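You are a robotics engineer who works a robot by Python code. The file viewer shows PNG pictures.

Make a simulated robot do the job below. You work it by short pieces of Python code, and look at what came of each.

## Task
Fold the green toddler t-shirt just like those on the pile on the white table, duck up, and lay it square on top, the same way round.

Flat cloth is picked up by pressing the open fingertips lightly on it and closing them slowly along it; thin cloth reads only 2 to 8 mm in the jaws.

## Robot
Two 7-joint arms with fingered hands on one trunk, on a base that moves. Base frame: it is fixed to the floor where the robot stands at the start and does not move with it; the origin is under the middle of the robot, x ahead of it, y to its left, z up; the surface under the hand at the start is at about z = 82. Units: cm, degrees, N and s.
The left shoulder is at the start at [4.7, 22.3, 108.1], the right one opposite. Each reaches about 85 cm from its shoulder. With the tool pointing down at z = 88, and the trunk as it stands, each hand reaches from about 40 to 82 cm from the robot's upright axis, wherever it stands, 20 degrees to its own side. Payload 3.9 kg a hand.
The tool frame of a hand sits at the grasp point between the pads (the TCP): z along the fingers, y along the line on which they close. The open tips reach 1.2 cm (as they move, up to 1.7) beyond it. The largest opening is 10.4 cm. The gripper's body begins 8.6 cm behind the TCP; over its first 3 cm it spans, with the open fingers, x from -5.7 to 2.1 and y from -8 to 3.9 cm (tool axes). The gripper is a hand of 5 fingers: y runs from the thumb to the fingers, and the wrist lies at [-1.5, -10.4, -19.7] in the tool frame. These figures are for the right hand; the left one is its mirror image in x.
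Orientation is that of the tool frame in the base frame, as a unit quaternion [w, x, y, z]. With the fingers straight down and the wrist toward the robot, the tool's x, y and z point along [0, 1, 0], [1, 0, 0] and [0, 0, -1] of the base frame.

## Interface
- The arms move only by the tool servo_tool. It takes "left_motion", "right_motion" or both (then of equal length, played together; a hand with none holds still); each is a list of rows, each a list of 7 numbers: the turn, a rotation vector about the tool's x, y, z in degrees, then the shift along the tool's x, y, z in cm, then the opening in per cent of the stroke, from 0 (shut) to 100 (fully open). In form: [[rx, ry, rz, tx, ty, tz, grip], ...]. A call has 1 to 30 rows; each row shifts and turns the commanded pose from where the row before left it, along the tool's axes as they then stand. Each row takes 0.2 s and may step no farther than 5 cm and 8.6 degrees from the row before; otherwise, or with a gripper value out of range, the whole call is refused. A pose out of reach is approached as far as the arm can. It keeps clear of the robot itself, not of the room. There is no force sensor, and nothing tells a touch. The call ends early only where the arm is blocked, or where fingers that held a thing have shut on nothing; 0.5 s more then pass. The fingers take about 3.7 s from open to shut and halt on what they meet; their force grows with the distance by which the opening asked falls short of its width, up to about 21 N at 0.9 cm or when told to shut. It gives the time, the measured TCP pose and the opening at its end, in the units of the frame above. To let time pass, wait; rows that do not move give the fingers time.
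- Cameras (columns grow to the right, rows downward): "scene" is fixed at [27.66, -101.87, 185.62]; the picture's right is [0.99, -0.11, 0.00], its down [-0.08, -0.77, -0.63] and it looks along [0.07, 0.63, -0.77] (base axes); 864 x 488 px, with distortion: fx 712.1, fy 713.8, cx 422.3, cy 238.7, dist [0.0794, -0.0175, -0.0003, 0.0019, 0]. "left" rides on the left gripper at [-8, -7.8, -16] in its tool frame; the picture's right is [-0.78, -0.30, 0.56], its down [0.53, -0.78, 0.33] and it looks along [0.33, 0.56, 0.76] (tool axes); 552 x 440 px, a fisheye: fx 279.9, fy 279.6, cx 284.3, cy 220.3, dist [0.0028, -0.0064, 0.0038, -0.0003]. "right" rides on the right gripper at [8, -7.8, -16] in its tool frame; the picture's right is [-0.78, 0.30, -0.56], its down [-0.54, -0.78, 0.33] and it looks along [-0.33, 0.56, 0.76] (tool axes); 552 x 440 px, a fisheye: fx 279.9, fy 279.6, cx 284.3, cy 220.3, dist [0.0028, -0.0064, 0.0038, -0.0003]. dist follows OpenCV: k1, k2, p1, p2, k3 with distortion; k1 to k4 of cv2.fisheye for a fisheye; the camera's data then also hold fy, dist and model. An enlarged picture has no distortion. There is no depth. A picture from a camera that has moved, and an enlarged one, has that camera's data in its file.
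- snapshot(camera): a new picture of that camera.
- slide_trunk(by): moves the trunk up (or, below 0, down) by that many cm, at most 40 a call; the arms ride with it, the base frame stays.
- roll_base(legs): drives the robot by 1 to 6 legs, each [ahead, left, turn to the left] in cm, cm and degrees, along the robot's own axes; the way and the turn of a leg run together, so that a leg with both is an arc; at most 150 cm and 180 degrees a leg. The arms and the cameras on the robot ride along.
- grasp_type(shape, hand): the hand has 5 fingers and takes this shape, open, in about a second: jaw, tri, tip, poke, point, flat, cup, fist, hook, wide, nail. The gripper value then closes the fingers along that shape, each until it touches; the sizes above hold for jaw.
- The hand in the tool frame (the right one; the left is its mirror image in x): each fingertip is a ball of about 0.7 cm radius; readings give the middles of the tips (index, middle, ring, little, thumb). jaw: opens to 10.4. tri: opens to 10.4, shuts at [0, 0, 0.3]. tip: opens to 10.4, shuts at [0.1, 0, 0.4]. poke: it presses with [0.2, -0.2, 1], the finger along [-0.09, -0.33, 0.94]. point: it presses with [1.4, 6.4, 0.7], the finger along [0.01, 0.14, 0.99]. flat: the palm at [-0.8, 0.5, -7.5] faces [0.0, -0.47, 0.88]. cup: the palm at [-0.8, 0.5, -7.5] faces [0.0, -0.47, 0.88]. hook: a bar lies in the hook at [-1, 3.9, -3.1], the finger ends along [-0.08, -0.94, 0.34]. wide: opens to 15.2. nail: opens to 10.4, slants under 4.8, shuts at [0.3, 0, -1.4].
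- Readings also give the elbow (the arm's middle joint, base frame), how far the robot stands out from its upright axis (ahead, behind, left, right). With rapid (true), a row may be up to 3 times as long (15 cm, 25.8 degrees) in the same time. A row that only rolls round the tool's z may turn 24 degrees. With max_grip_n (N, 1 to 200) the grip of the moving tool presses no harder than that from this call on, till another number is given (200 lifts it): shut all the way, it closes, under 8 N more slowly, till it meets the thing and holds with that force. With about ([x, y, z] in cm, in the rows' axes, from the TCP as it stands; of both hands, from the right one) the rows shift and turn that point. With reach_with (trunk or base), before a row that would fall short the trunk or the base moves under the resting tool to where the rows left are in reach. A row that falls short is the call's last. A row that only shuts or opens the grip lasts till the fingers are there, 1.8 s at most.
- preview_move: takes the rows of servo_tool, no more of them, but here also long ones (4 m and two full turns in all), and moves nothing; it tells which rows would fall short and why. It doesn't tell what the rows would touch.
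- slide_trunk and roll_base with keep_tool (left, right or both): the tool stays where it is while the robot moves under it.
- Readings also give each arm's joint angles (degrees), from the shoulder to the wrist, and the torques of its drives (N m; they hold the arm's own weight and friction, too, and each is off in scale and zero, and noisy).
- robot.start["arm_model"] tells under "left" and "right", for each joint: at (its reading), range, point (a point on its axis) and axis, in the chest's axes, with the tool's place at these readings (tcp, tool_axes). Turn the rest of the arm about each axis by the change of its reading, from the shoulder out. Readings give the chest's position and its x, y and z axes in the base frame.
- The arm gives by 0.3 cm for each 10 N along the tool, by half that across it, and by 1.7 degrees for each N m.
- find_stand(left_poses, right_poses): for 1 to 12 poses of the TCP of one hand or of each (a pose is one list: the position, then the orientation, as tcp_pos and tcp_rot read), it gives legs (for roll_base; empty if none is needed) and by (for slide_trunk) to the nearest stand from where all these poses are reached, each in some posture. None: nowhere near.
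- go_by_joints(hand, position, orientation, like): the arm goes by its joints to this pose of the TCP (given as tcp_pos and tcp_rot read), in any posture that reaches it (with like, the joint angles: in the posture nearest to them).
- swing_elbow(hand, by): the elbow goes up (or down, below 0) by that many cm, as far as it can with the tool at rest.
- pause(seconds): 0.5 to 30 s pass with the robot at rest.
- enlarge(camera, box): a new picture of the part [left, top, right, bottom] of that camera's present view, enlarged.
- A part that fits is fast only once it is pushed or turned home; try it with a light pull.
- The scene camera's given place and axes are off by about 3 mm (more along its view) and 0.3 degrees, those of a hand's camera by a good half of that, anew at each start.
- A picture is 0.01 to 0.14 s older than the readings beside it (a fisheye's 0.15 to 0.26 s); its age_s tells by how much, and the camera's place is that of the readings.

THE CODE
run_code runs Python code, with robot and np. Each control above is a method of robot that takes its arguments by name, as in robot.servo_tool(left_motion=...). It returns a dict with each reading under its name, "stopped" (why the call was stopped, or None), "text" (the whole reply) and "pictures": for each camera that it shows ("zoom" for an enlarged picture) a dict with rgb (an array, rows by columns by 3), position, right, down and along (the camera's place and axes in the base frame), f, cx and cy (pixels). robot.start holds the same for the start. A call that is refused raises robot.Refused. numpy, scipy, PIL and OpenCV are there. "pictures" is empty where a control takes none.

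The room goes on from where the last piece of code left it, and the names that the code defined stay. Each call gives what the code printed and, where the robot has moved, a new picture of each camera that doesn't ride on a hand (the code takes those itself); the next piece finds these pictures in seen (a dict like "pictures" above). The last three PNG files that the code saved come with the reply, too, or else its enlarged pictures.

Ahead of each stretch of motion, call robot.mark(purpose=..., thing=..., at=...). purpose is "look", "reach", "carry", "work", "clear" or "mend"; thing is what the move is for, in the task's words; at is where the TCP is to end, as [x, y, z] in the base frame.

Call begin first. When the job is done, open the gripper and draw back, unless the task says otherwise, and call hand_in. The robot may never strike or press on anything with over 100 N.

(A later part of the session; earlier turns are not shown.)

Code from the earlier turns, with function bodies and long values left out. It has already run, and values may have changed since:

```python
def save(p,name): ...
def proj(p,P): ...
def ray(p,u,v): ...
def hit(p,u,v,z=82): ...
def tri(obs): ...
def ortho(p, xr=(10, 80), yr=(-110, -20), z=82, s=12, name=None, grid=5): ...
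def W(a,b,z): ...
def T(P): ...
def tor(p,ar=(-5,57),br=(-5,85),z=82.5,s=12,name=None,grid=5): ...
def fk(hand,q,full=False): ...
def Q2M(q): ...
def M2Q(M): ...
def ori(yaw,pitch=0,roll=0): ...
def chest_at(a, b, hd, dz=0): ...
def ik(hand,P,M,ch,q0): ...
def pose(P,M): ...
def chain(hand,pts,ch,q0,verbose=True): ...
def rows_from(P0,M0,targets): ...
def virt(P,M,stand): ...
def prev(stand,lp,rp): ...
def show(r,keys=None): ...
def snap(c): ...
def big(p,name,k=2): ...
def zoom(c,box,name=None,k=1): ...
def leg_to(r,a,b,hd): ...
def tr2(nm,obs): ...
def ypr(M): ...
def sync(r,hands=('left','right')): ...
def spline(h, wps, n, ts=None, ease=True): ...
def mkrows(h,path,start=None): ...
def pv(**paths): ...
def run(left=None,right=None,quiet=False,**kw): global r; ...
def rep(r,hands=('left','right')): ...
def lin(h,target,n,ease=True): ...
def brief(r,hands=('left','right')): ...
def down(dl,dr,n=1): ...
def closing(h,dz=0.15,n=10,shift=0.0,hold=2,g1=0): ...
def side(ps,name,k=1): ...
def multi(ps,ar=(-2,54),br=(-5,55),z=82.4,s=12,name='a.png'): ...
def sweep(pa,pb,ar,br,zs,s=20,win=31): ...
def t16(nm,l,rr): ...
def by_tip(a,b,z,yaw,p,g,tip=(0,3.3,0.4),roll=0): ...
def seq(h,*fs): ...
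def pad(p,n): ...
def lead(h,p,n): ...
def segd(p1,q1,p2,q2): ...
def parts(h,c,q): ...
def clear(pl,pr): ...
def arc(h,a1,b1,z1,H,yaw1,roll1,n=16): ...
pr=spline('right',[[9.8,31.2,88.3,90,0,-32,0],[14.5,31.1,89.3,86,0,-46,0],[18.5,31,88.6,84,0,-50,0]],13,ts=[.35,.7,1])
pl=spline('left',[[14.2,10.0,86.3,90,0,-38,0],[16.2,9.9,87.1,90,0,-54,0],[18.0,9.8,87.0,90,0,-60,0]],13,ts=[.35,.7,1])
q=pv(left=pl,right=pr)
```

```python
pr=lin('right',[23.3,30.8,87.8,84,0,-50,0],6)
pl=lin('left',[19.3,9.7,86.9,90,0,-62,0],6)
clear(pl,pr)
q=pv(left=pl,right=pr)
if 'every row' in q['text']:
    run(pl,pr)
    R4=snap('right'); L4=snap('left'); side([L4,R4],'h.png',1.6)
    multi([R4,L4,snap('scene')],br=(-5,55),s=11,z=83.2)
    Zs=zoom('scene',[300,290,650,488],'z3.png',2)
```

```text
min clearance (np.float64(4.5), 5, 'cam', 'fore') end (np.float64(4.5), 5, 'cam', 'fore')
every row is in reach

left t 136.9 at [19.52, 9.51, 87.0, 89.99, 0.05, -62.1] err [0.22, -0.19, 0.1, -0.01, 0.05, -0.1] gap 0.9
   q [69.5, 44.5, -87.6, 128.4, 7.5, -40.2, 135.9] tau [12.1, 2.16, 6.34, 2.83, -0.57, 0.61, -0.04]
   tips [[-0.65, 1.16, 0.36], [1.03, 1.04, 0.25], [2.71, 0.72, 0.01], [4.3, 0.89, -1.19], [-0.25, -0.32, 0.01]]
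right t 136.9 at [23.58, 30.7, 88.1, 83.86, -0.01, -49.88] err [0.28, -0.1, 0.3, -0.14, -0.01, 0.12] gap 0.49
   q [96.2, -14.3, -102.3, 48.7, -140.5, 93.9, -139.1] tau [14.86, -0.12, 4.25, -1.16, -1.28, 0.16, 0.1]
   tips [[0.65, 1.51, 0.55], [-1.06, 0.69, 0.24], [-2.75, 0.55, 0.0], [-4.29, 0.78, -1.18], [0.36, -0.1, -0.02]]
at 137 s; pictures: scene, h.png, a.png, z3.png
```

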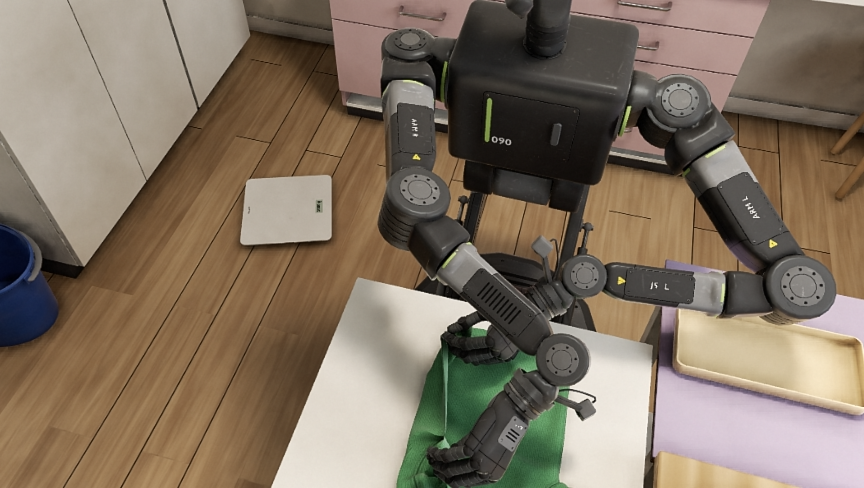

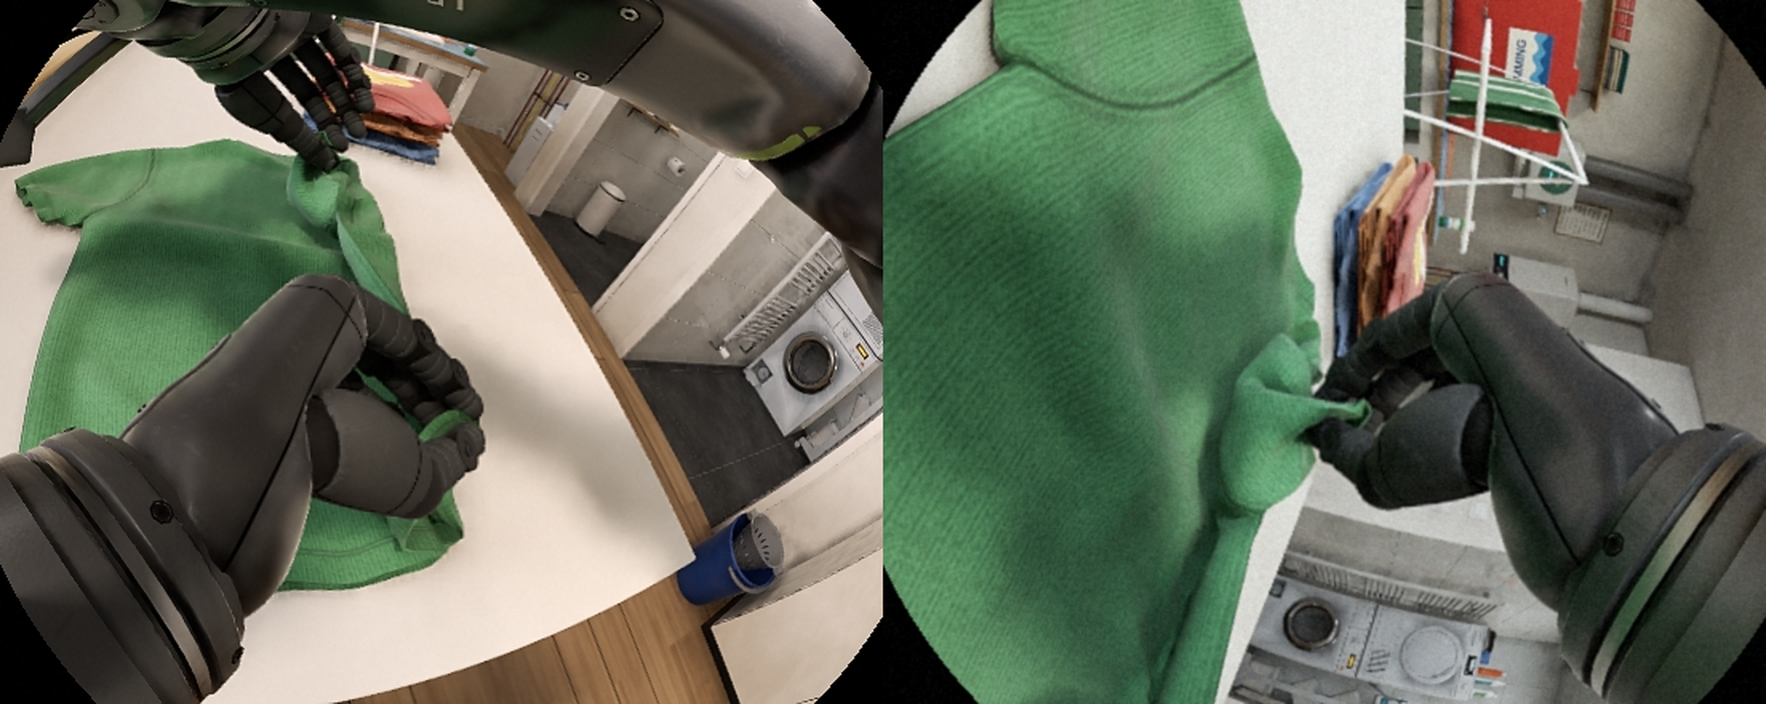

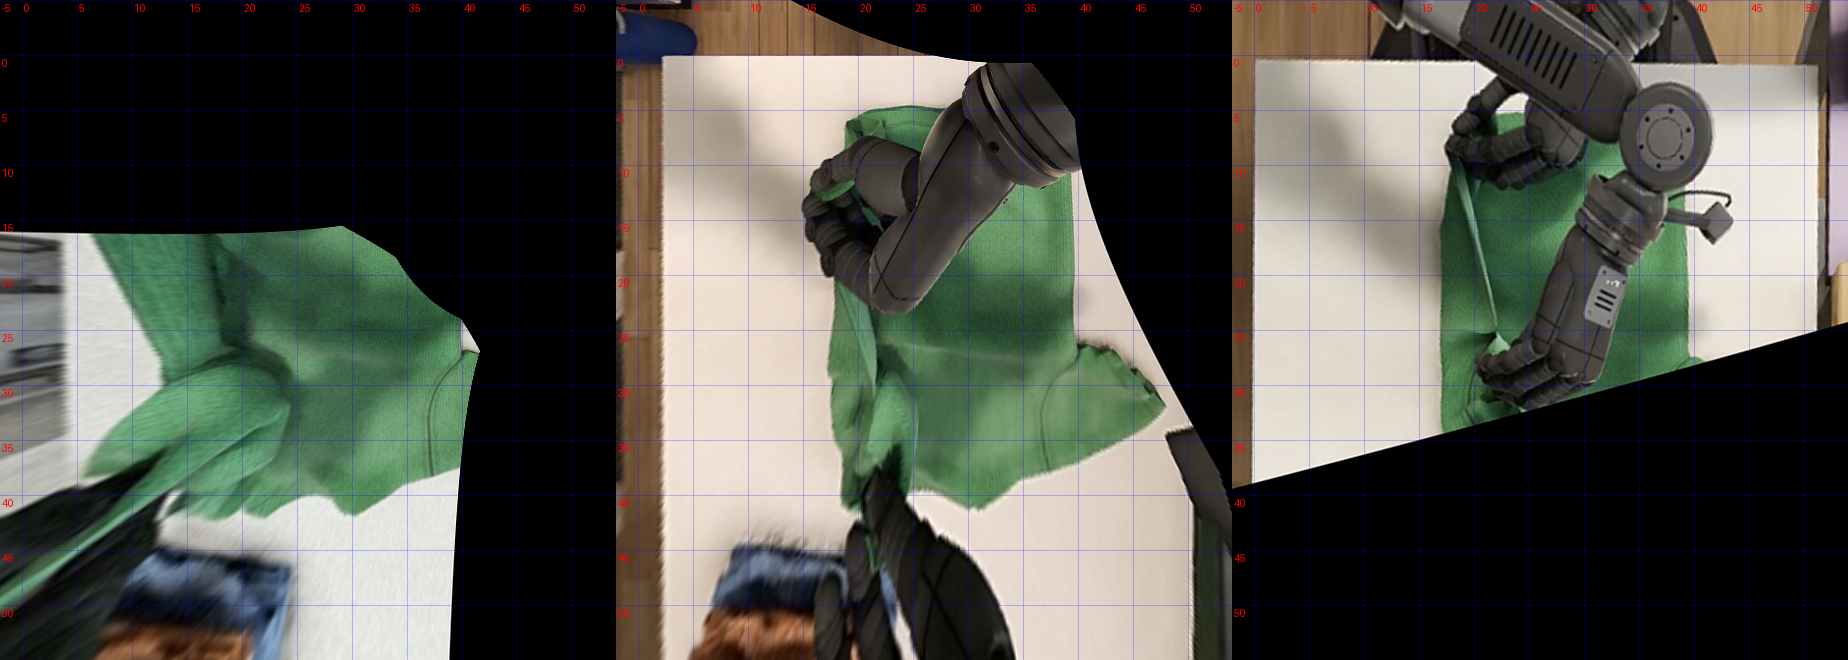

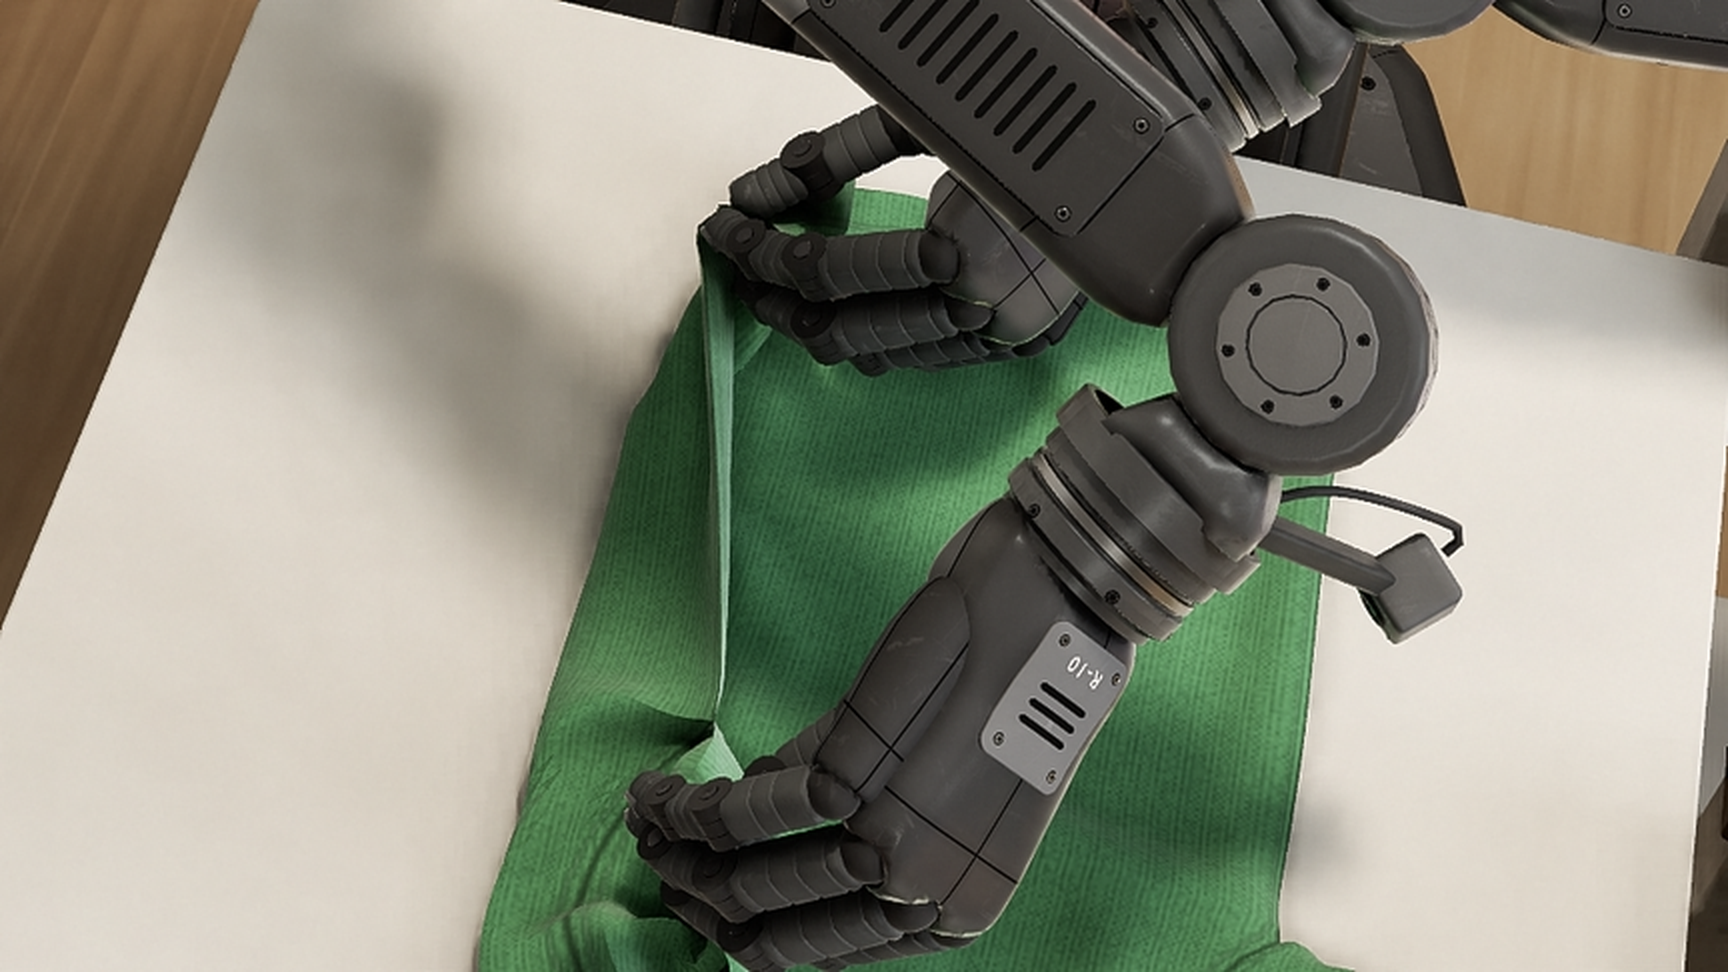

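```python
robot.mark(purpose='clear',thing='side of the green t-shirt',at=[float(x) for x in W(17,29,96)])
pr=seq('right',lambda h:lin(h,[23.8,30.8,87.6,84,0,-49,42],8,ease=False),lambda h:spline(h,[[25,30.5,91.5,86,0,-35,55],[15,28,97,90,0,0,50]],13,ts=[.35,1]))
pl=seq('left',lambda h:lin(h,[19.8,9.4,86.9,90,0,-62,42],8,ease=False),lambda h:spline(h,[[23.5,8.5,89.5,90,0,-52,55],[33,9,96,90,0,0,50]],13,ts=[.3,1]))
clear(pl,pr)
q=pv(left=pl,right=pr)
if 'every row' in q['text']:
    run(pl,pr)
    R4=snap('right'); L4=snap('left'); side([L4,R4],'h.png',1.6)
    multi([R4,L4,snap('scene')],br=(-5,55),s=11,z=83.2)
    Zs=zoom('scene',[300,290,650,488],'z3.png',2)
```

```text
min clearance (np.float64(4.6), 0, 'cam', 'fore') end (np.float64(11.9), 20, 'palm', 'cam')
every row is in reach

left t 142.0 at [33.23, 8.76, 96.09, 89.88, -0.02, 0.11] err [0.23, -0.24, 0.09, -0.12, -0.02, 0.11] gap 5.22
   q [119.9, 38.9, -96.6, 131.4, 71.1, -86.7, 94.8] tau [12.65, -0.02, 5.61, -1.98, -0.82, 0.11, 0.01]
   tips [[-0.62, 3.3, 0.44], [1.03, 3.29, 0.41], [2.71, 3.38, 0.02], [4.3, 3.53, -1.11], [-0.05, -3.42, 0.36]]
right t 142.0 at [15.18, 27.87, 97.28, 90.1, -0.02, 0.11] err [0.18, -0.13, 0.28, 0.1, -0.02, 0.11] gap 5.19
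   q [96.6, 24.6, -72.8, 87.2, -123.5, 87.2, -122.8] tau [15.04, -0.46, 7.08, -0.03, -0.8, -0.22, 0.0]
   tips [[0.53, 3.26, 0.44], [-1.13, 3.33, 0.43], [-2.81, 3.39, -0.06], [-4.18, 3.57, -1.06], [0.02, -3.4, 0.25]]
at 142 s; pictures: scene, h.png, a.png, z3.png
```

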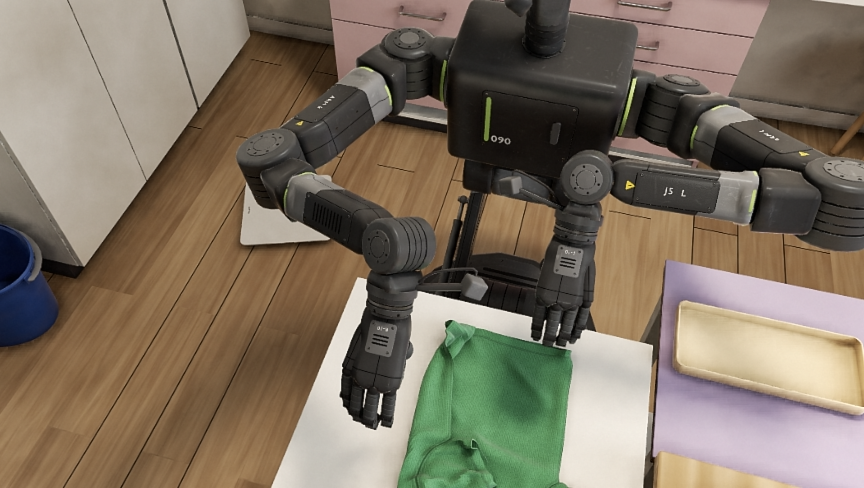

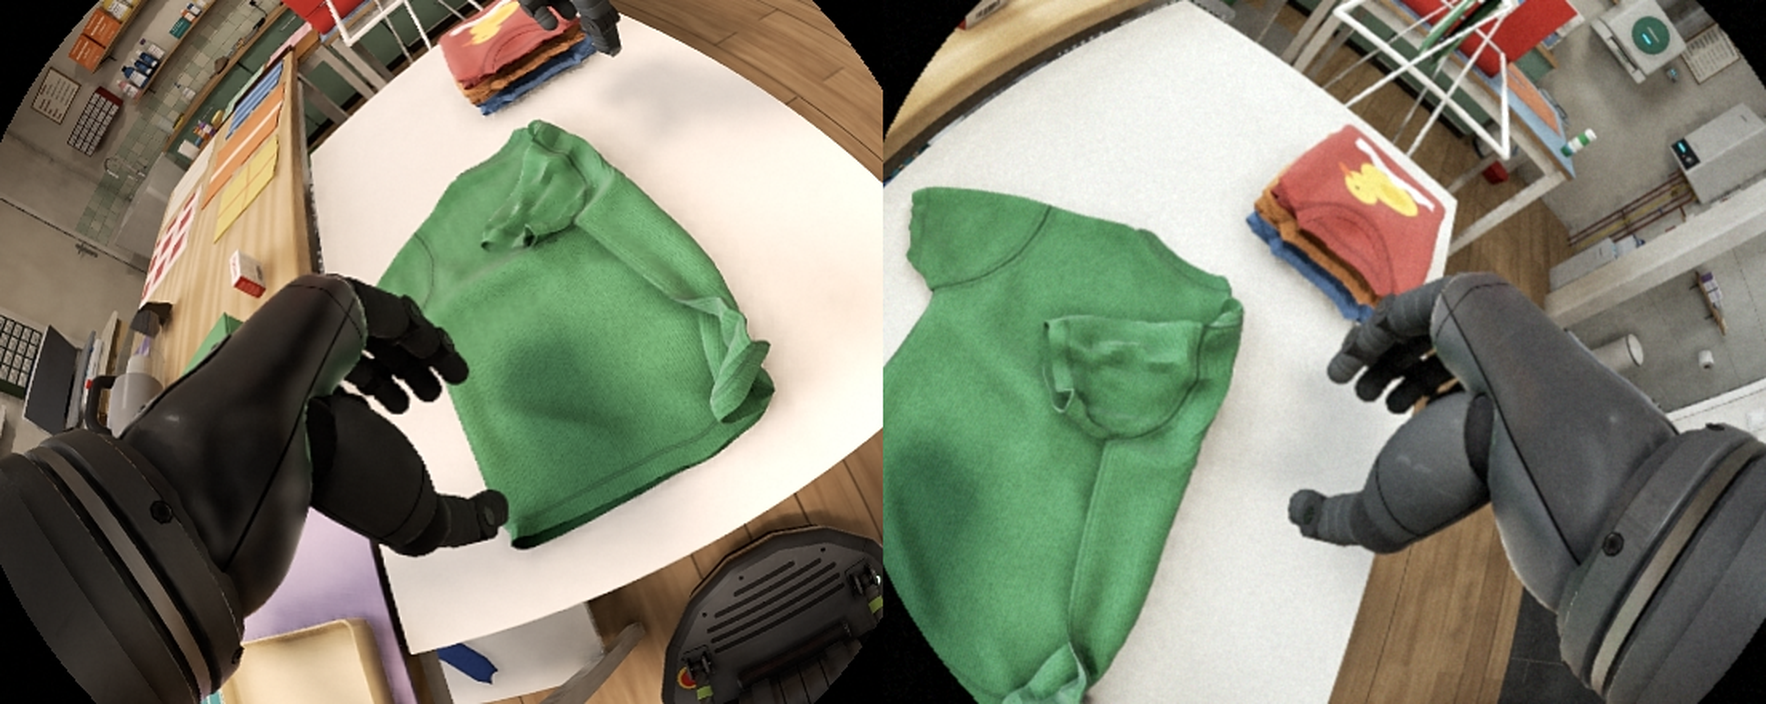

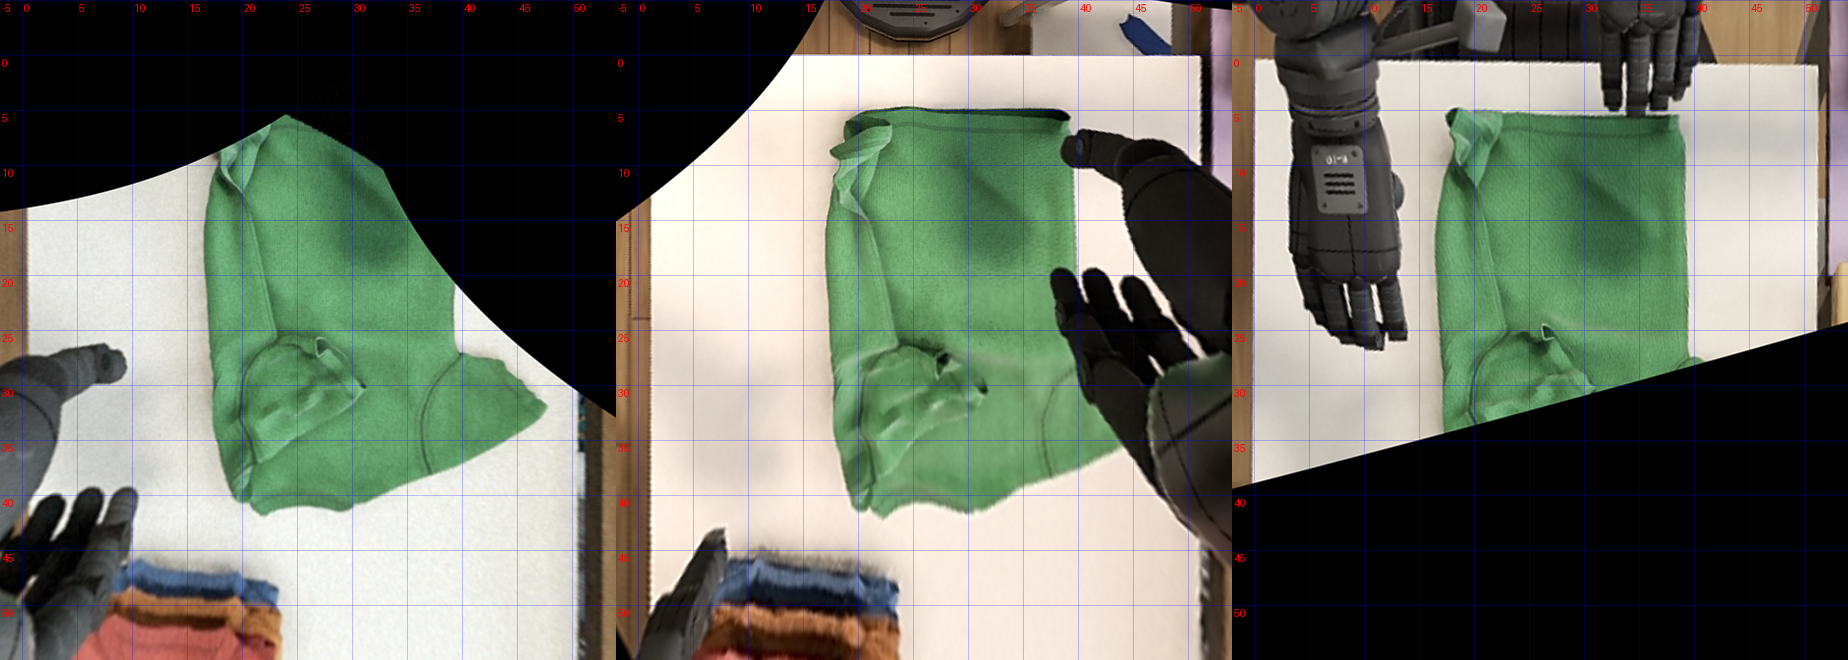

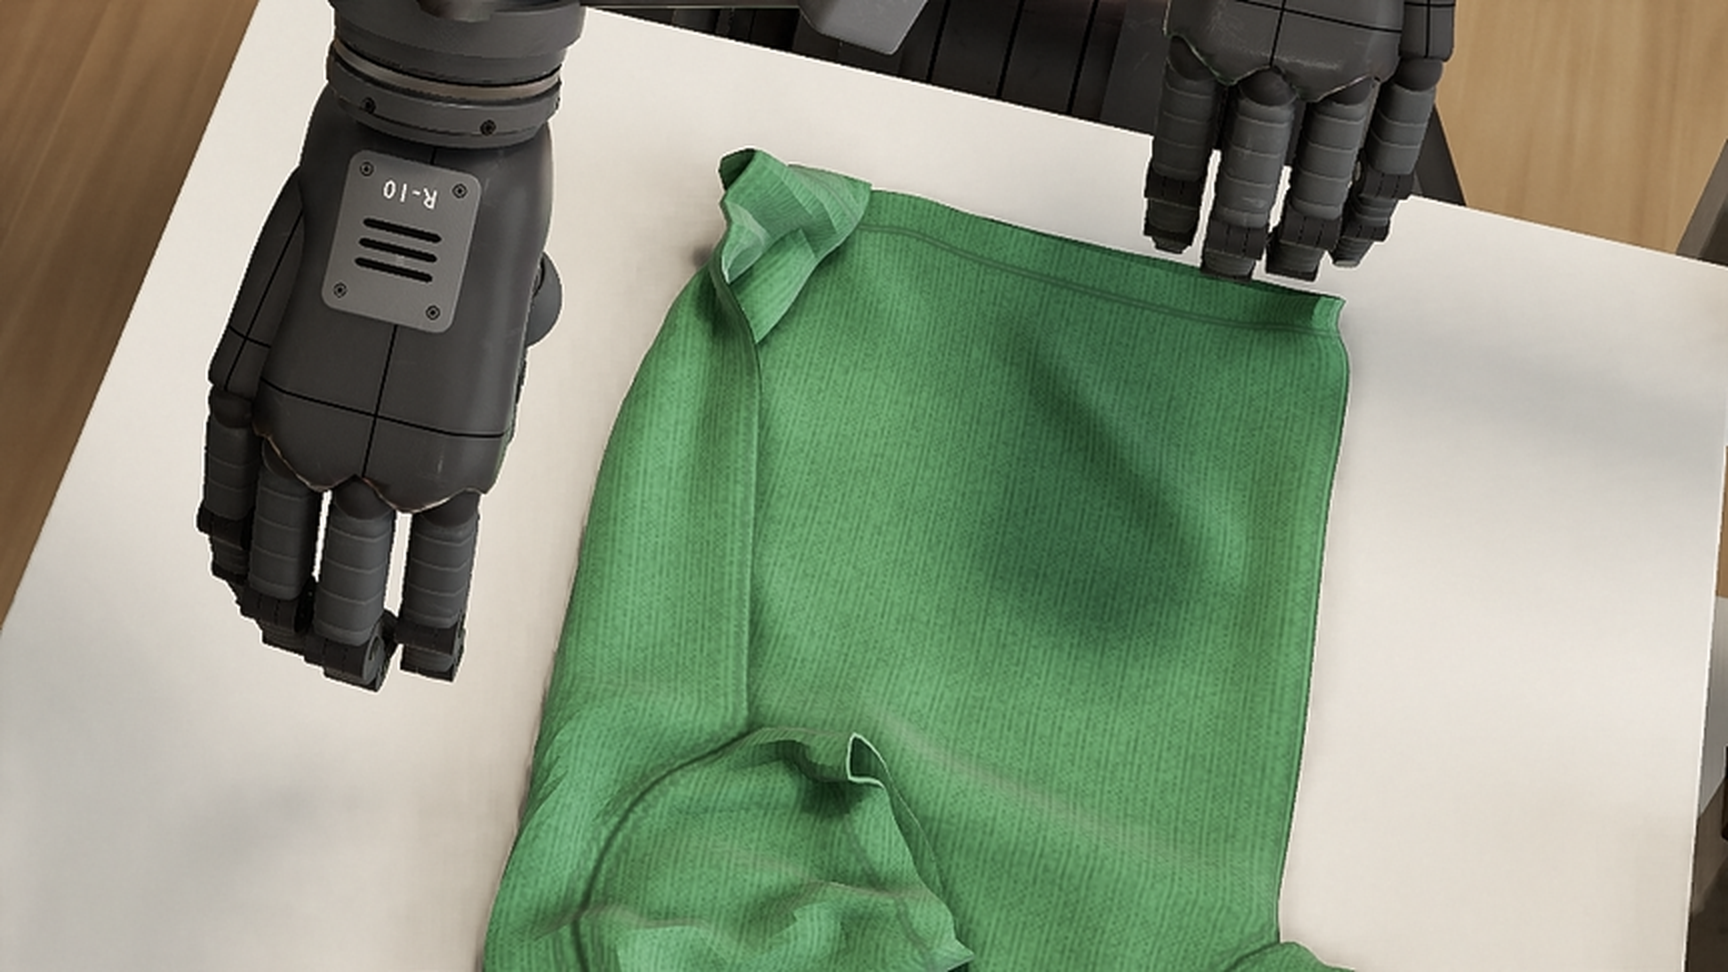

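```python
Za=zoom('left',[410,165,510,275]); Zb=zoom('scene',[430,305,490,370]); Zc=zoom('right',[150,150,250,250]); Zd=zoom('left',[290,65,390,165])
side([Za,Zb],'z.png',1.3); side([Zd,Zc],'z2.png',1.5)
X,e=tri([(Zs,745/2,152/2),(L4,768/1.6,342/1.6)]); print(T(X),e)
X,e=tri([(Zs,870/2,182/2),(L4,722/1.6,420/1.6)]); print(T(X),e)
```

```text
[18.6  7.7 87.5] [0.0576304636291795, 0.05763046362917995]
[22.8  6.  84.7] [0.12500718461019028, 0.12500718461020158]
at 142 s; pictures: z.png, z2.png
```

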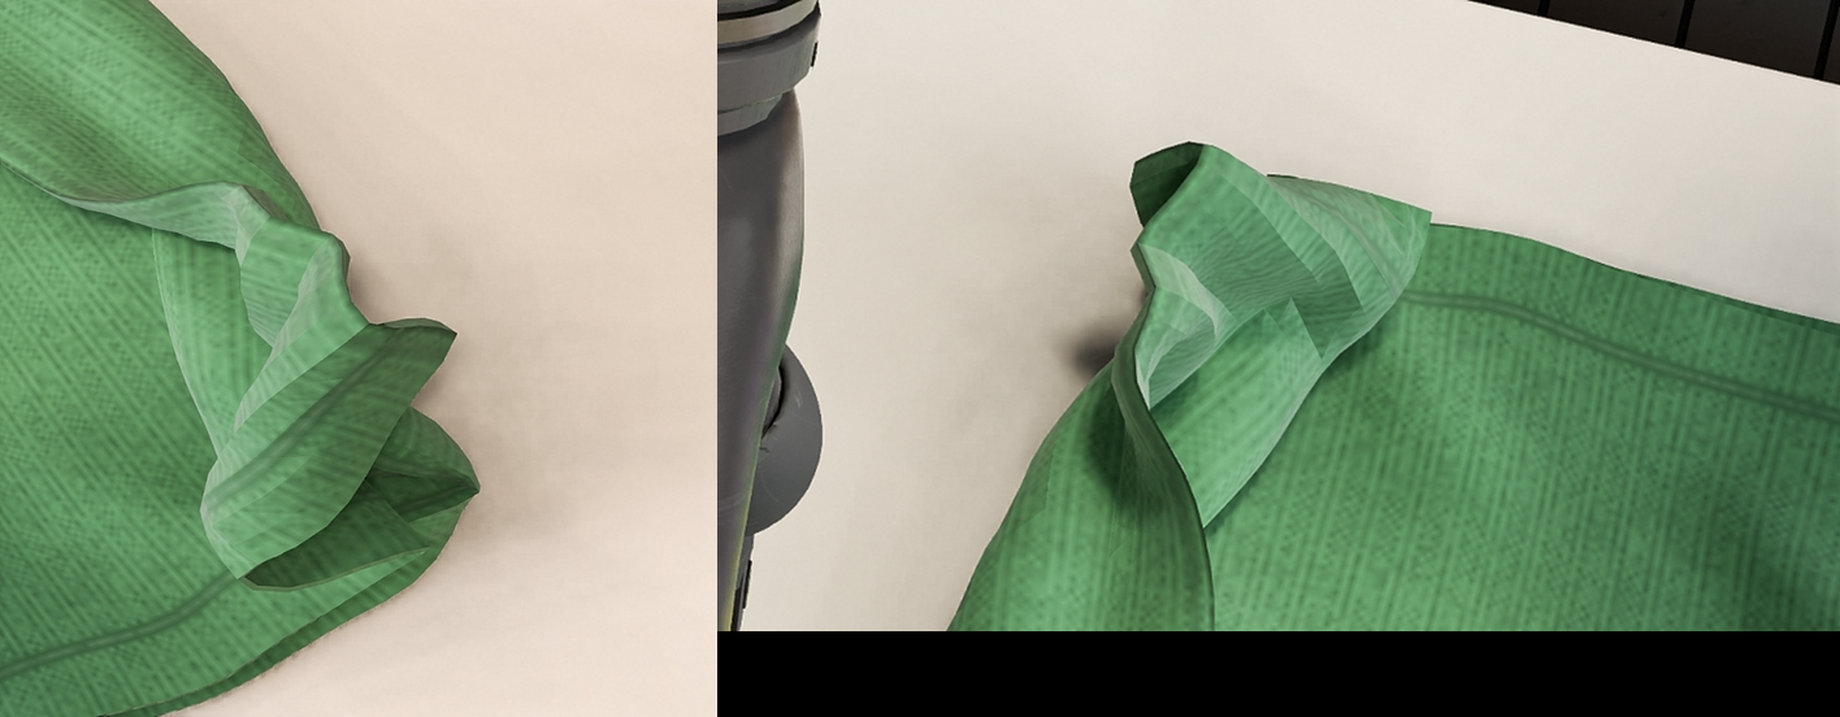

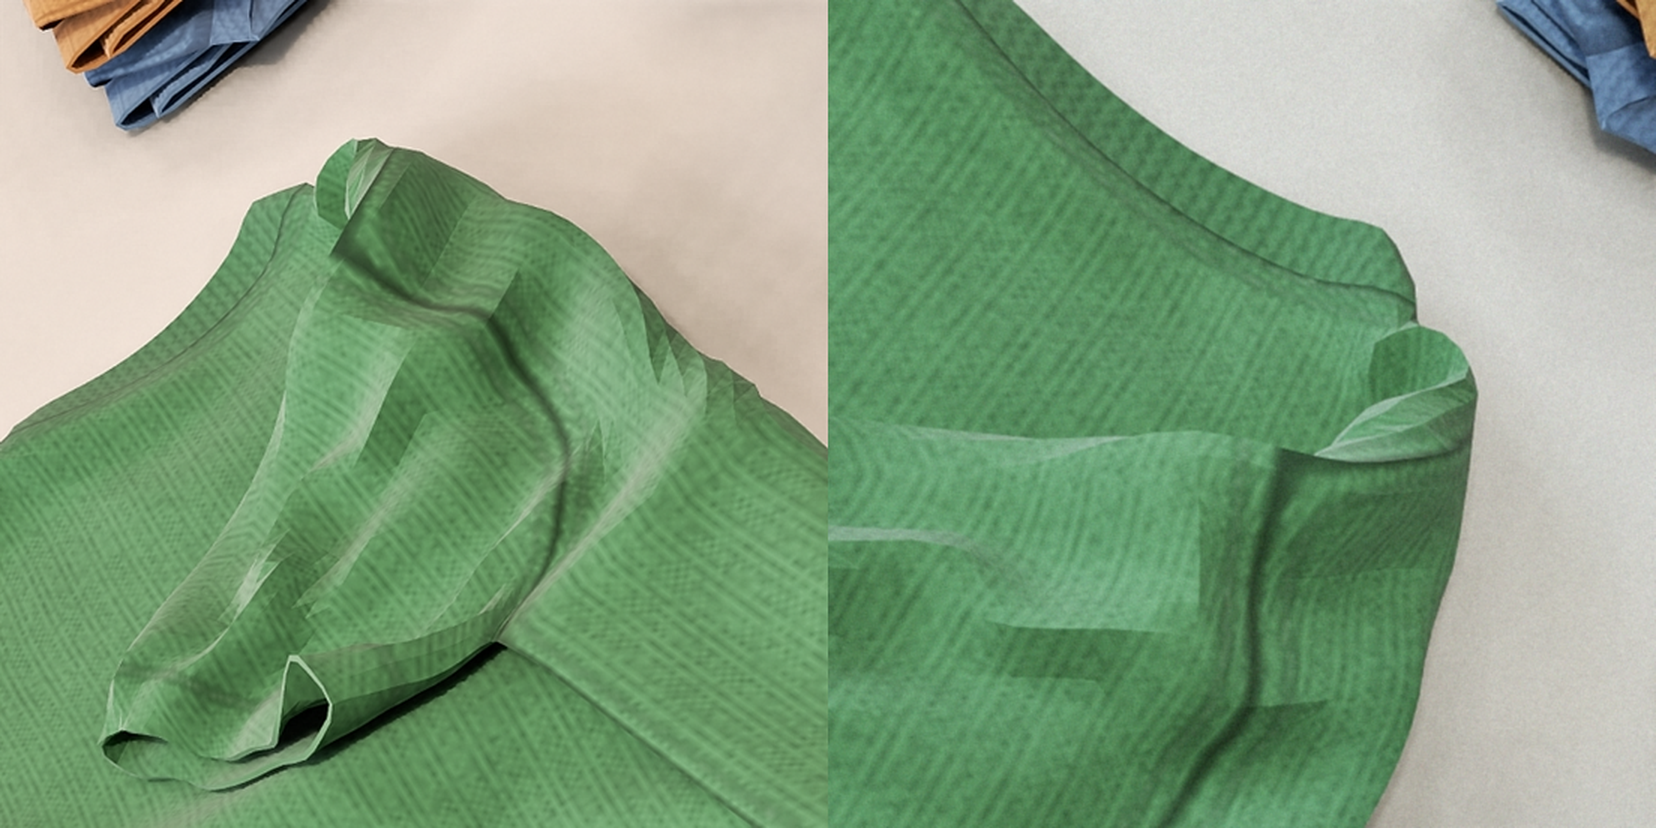

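```python
robot.mark(purpose='work',thing='hem corner of the green t-shirt (lay it in)',at=[float(x) for x in W(23,7.3,84.4)])
pr=spline('right',[[13.3,13,92,90,0,0,36],[14.3,8.8,86.0,90,0,0,30],[18,8.3,85.7,90,0,0,30],[22,7.6,85.0,90,0,0,30],[23.3,7.3,84.1,90,0,0,30],[23.5,7.3,91,90,0,0,40]],24,ts=[.27,.45,.58,.72,.82,1])
pl=pad(spline('left',[[42,22,95,82,0,0,44],[45.0,31.6,89,72,0,0,41]],14,ts=[.55,1]),24)
clear(pl,pr)
q=pv(left=pl,right=pr)
if 'every row' in q['text']:
    run(pl,pr)
    R4=snap('right'); L4=snap('left'); side([L4,R4],'h.png',1.6)
    multi([R4,L4,snap('scene')],br=(-5,55),s=11,z=83.0)
    Zs=zoom('scene',[300,290,650,488],'z3.png',2)
```

```text
min clearance (np.float64(4.3), 4, 'cam', 'cam') end (np.float64(16.8), 23, 'fore', 'cam')
every row is in reach

left t 147.4 at [45.18, 31.39, 89.01, 72.34, -0.01, 0.23] err [0.18, -0.21, 0.01, 0.34, -0.01, 0.23] gap 4.35
   q [107.4, 37.6, -103.9, 85.9, 62.6, -70.0, 74.2] tau [17.81, 0.1, 6.85, -1.18, -0.73, 0.2, 0.06]
   tips [[-0.65, 2.91, 0.4], [1.05, 2.92, 0.39], [2.69, 2.9, 0.02], [4.19, 3.07, -1.24], [0.02, -3.05, 0.28]]
right t 147.4 at [23.73, 7.18, 91.28, 90.1, 0.11, 0.02] err [0.23, -0.12, 0.28, 0.1, 0.11, 0.02] gap 4.03
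   q [100.5, 18.6, -86.6, 125.0, -121.4, 100.9, -78.6] tau [11.07, -0.5, 6.65, -0.78, -1.01, 0.2, 0.02]
   tips [[0.52, 2.77, 0.43], [-1.09, 2.84, 0.35], [-2.84, 2.79, 0.01], [-4.31, 3.0, -1.25], [-0.01, -2.81, 0.33]]
at 147 s; pictures: scene, h.png, a.png, z3.png
```

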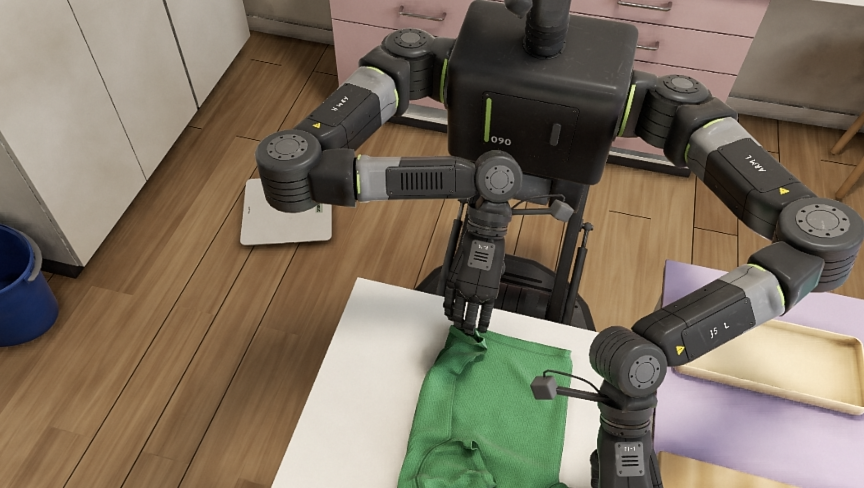

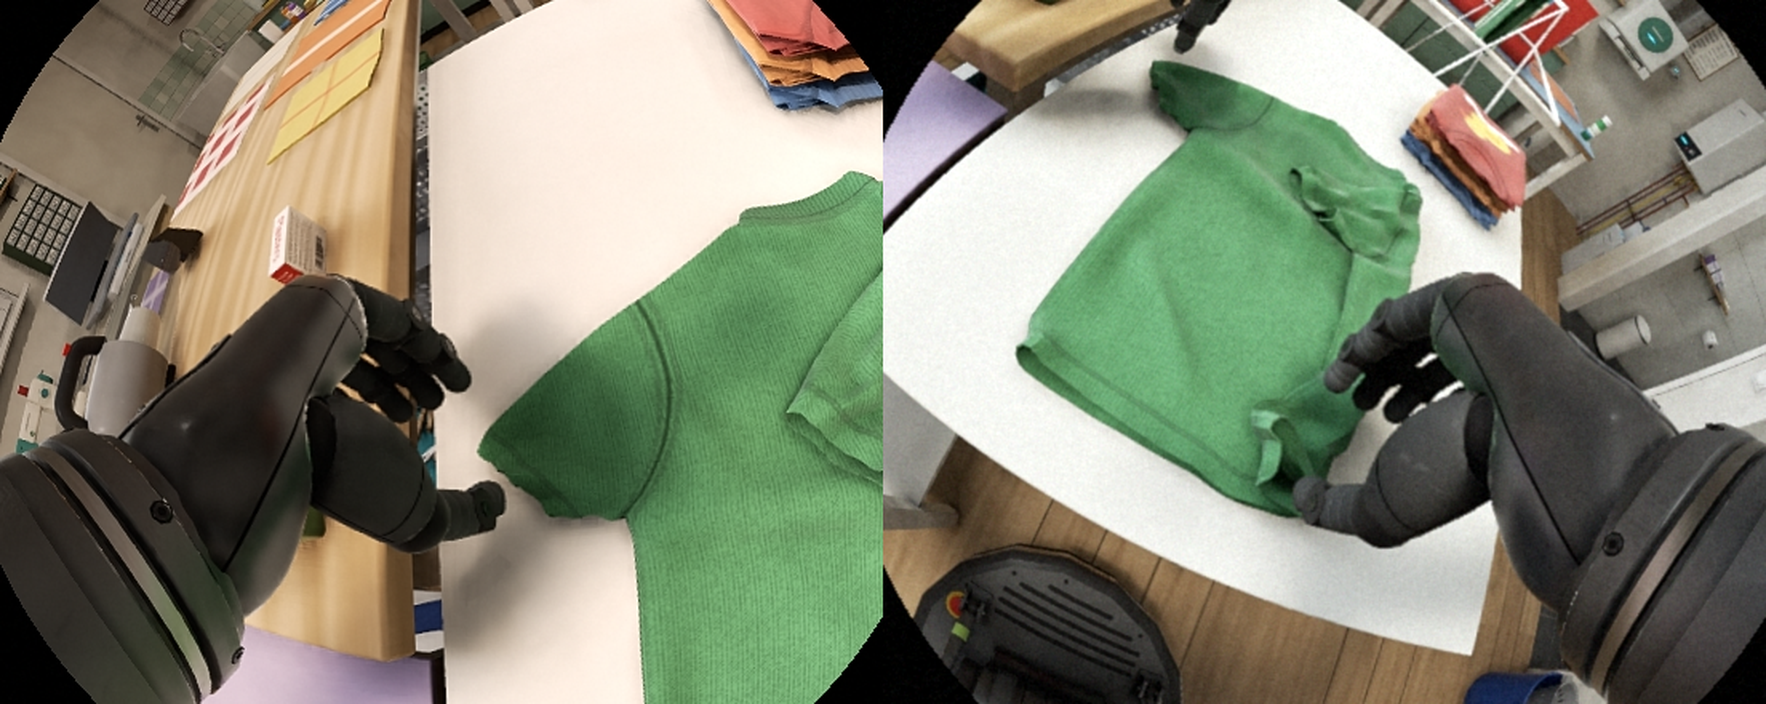

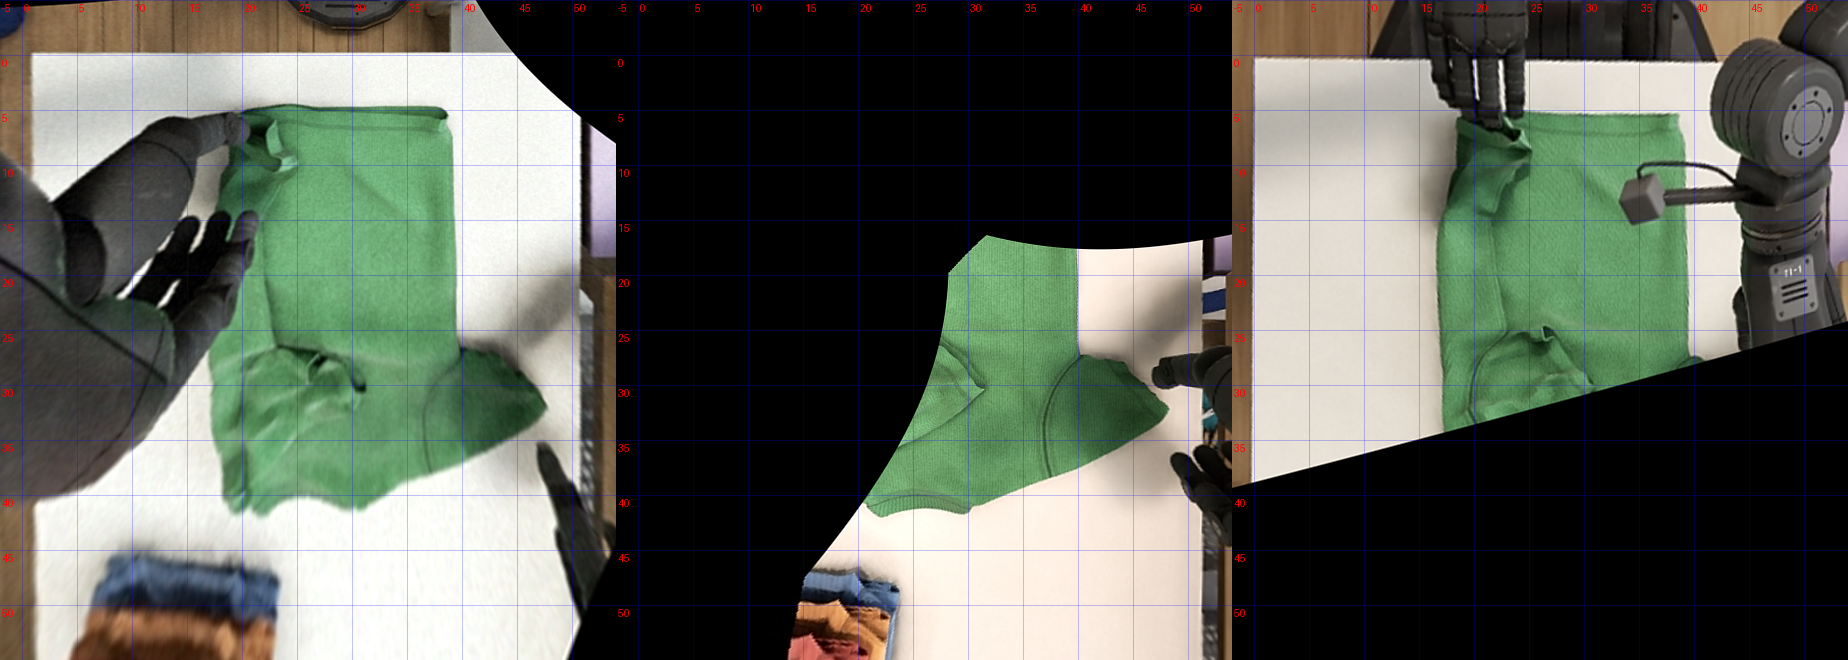

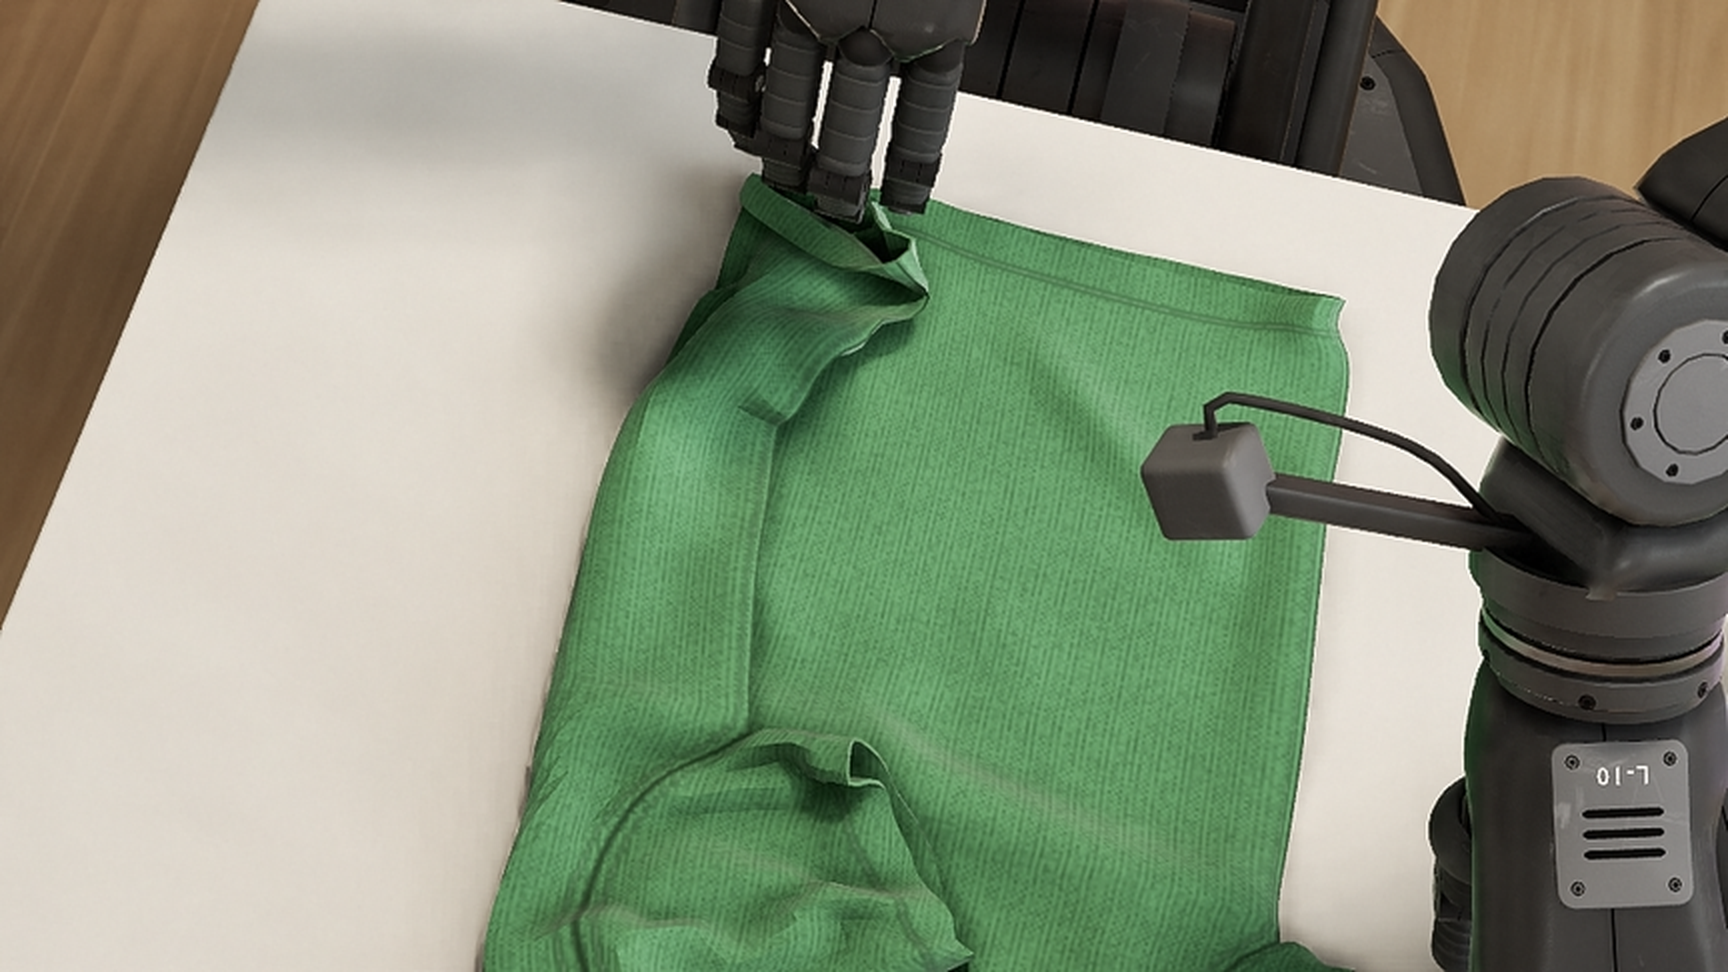

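```python
Za=zoom('right',[200,225,310,335]); Zb=zoom('scene',[430,315,500,385])
side([Za,Zb],'z.png',1.3)
X,e=tri([(Zs,928/2,295/2),(R4,1255/1.6-552,412/1.6)]); print(T(X),e)
X,e=tri([(Zs,750/2,175/2),(R4,1305/1.6-552,515/1.6)]); print(T(X),e)
```

```text
[25.3  9.4 84.2] [0.1076501215899513, 0.10765012158996193]
[18.7  5.6 82.5] [0.3041724034953599, 0.3041724034953417]
at 147 s; pictures: z.png
```

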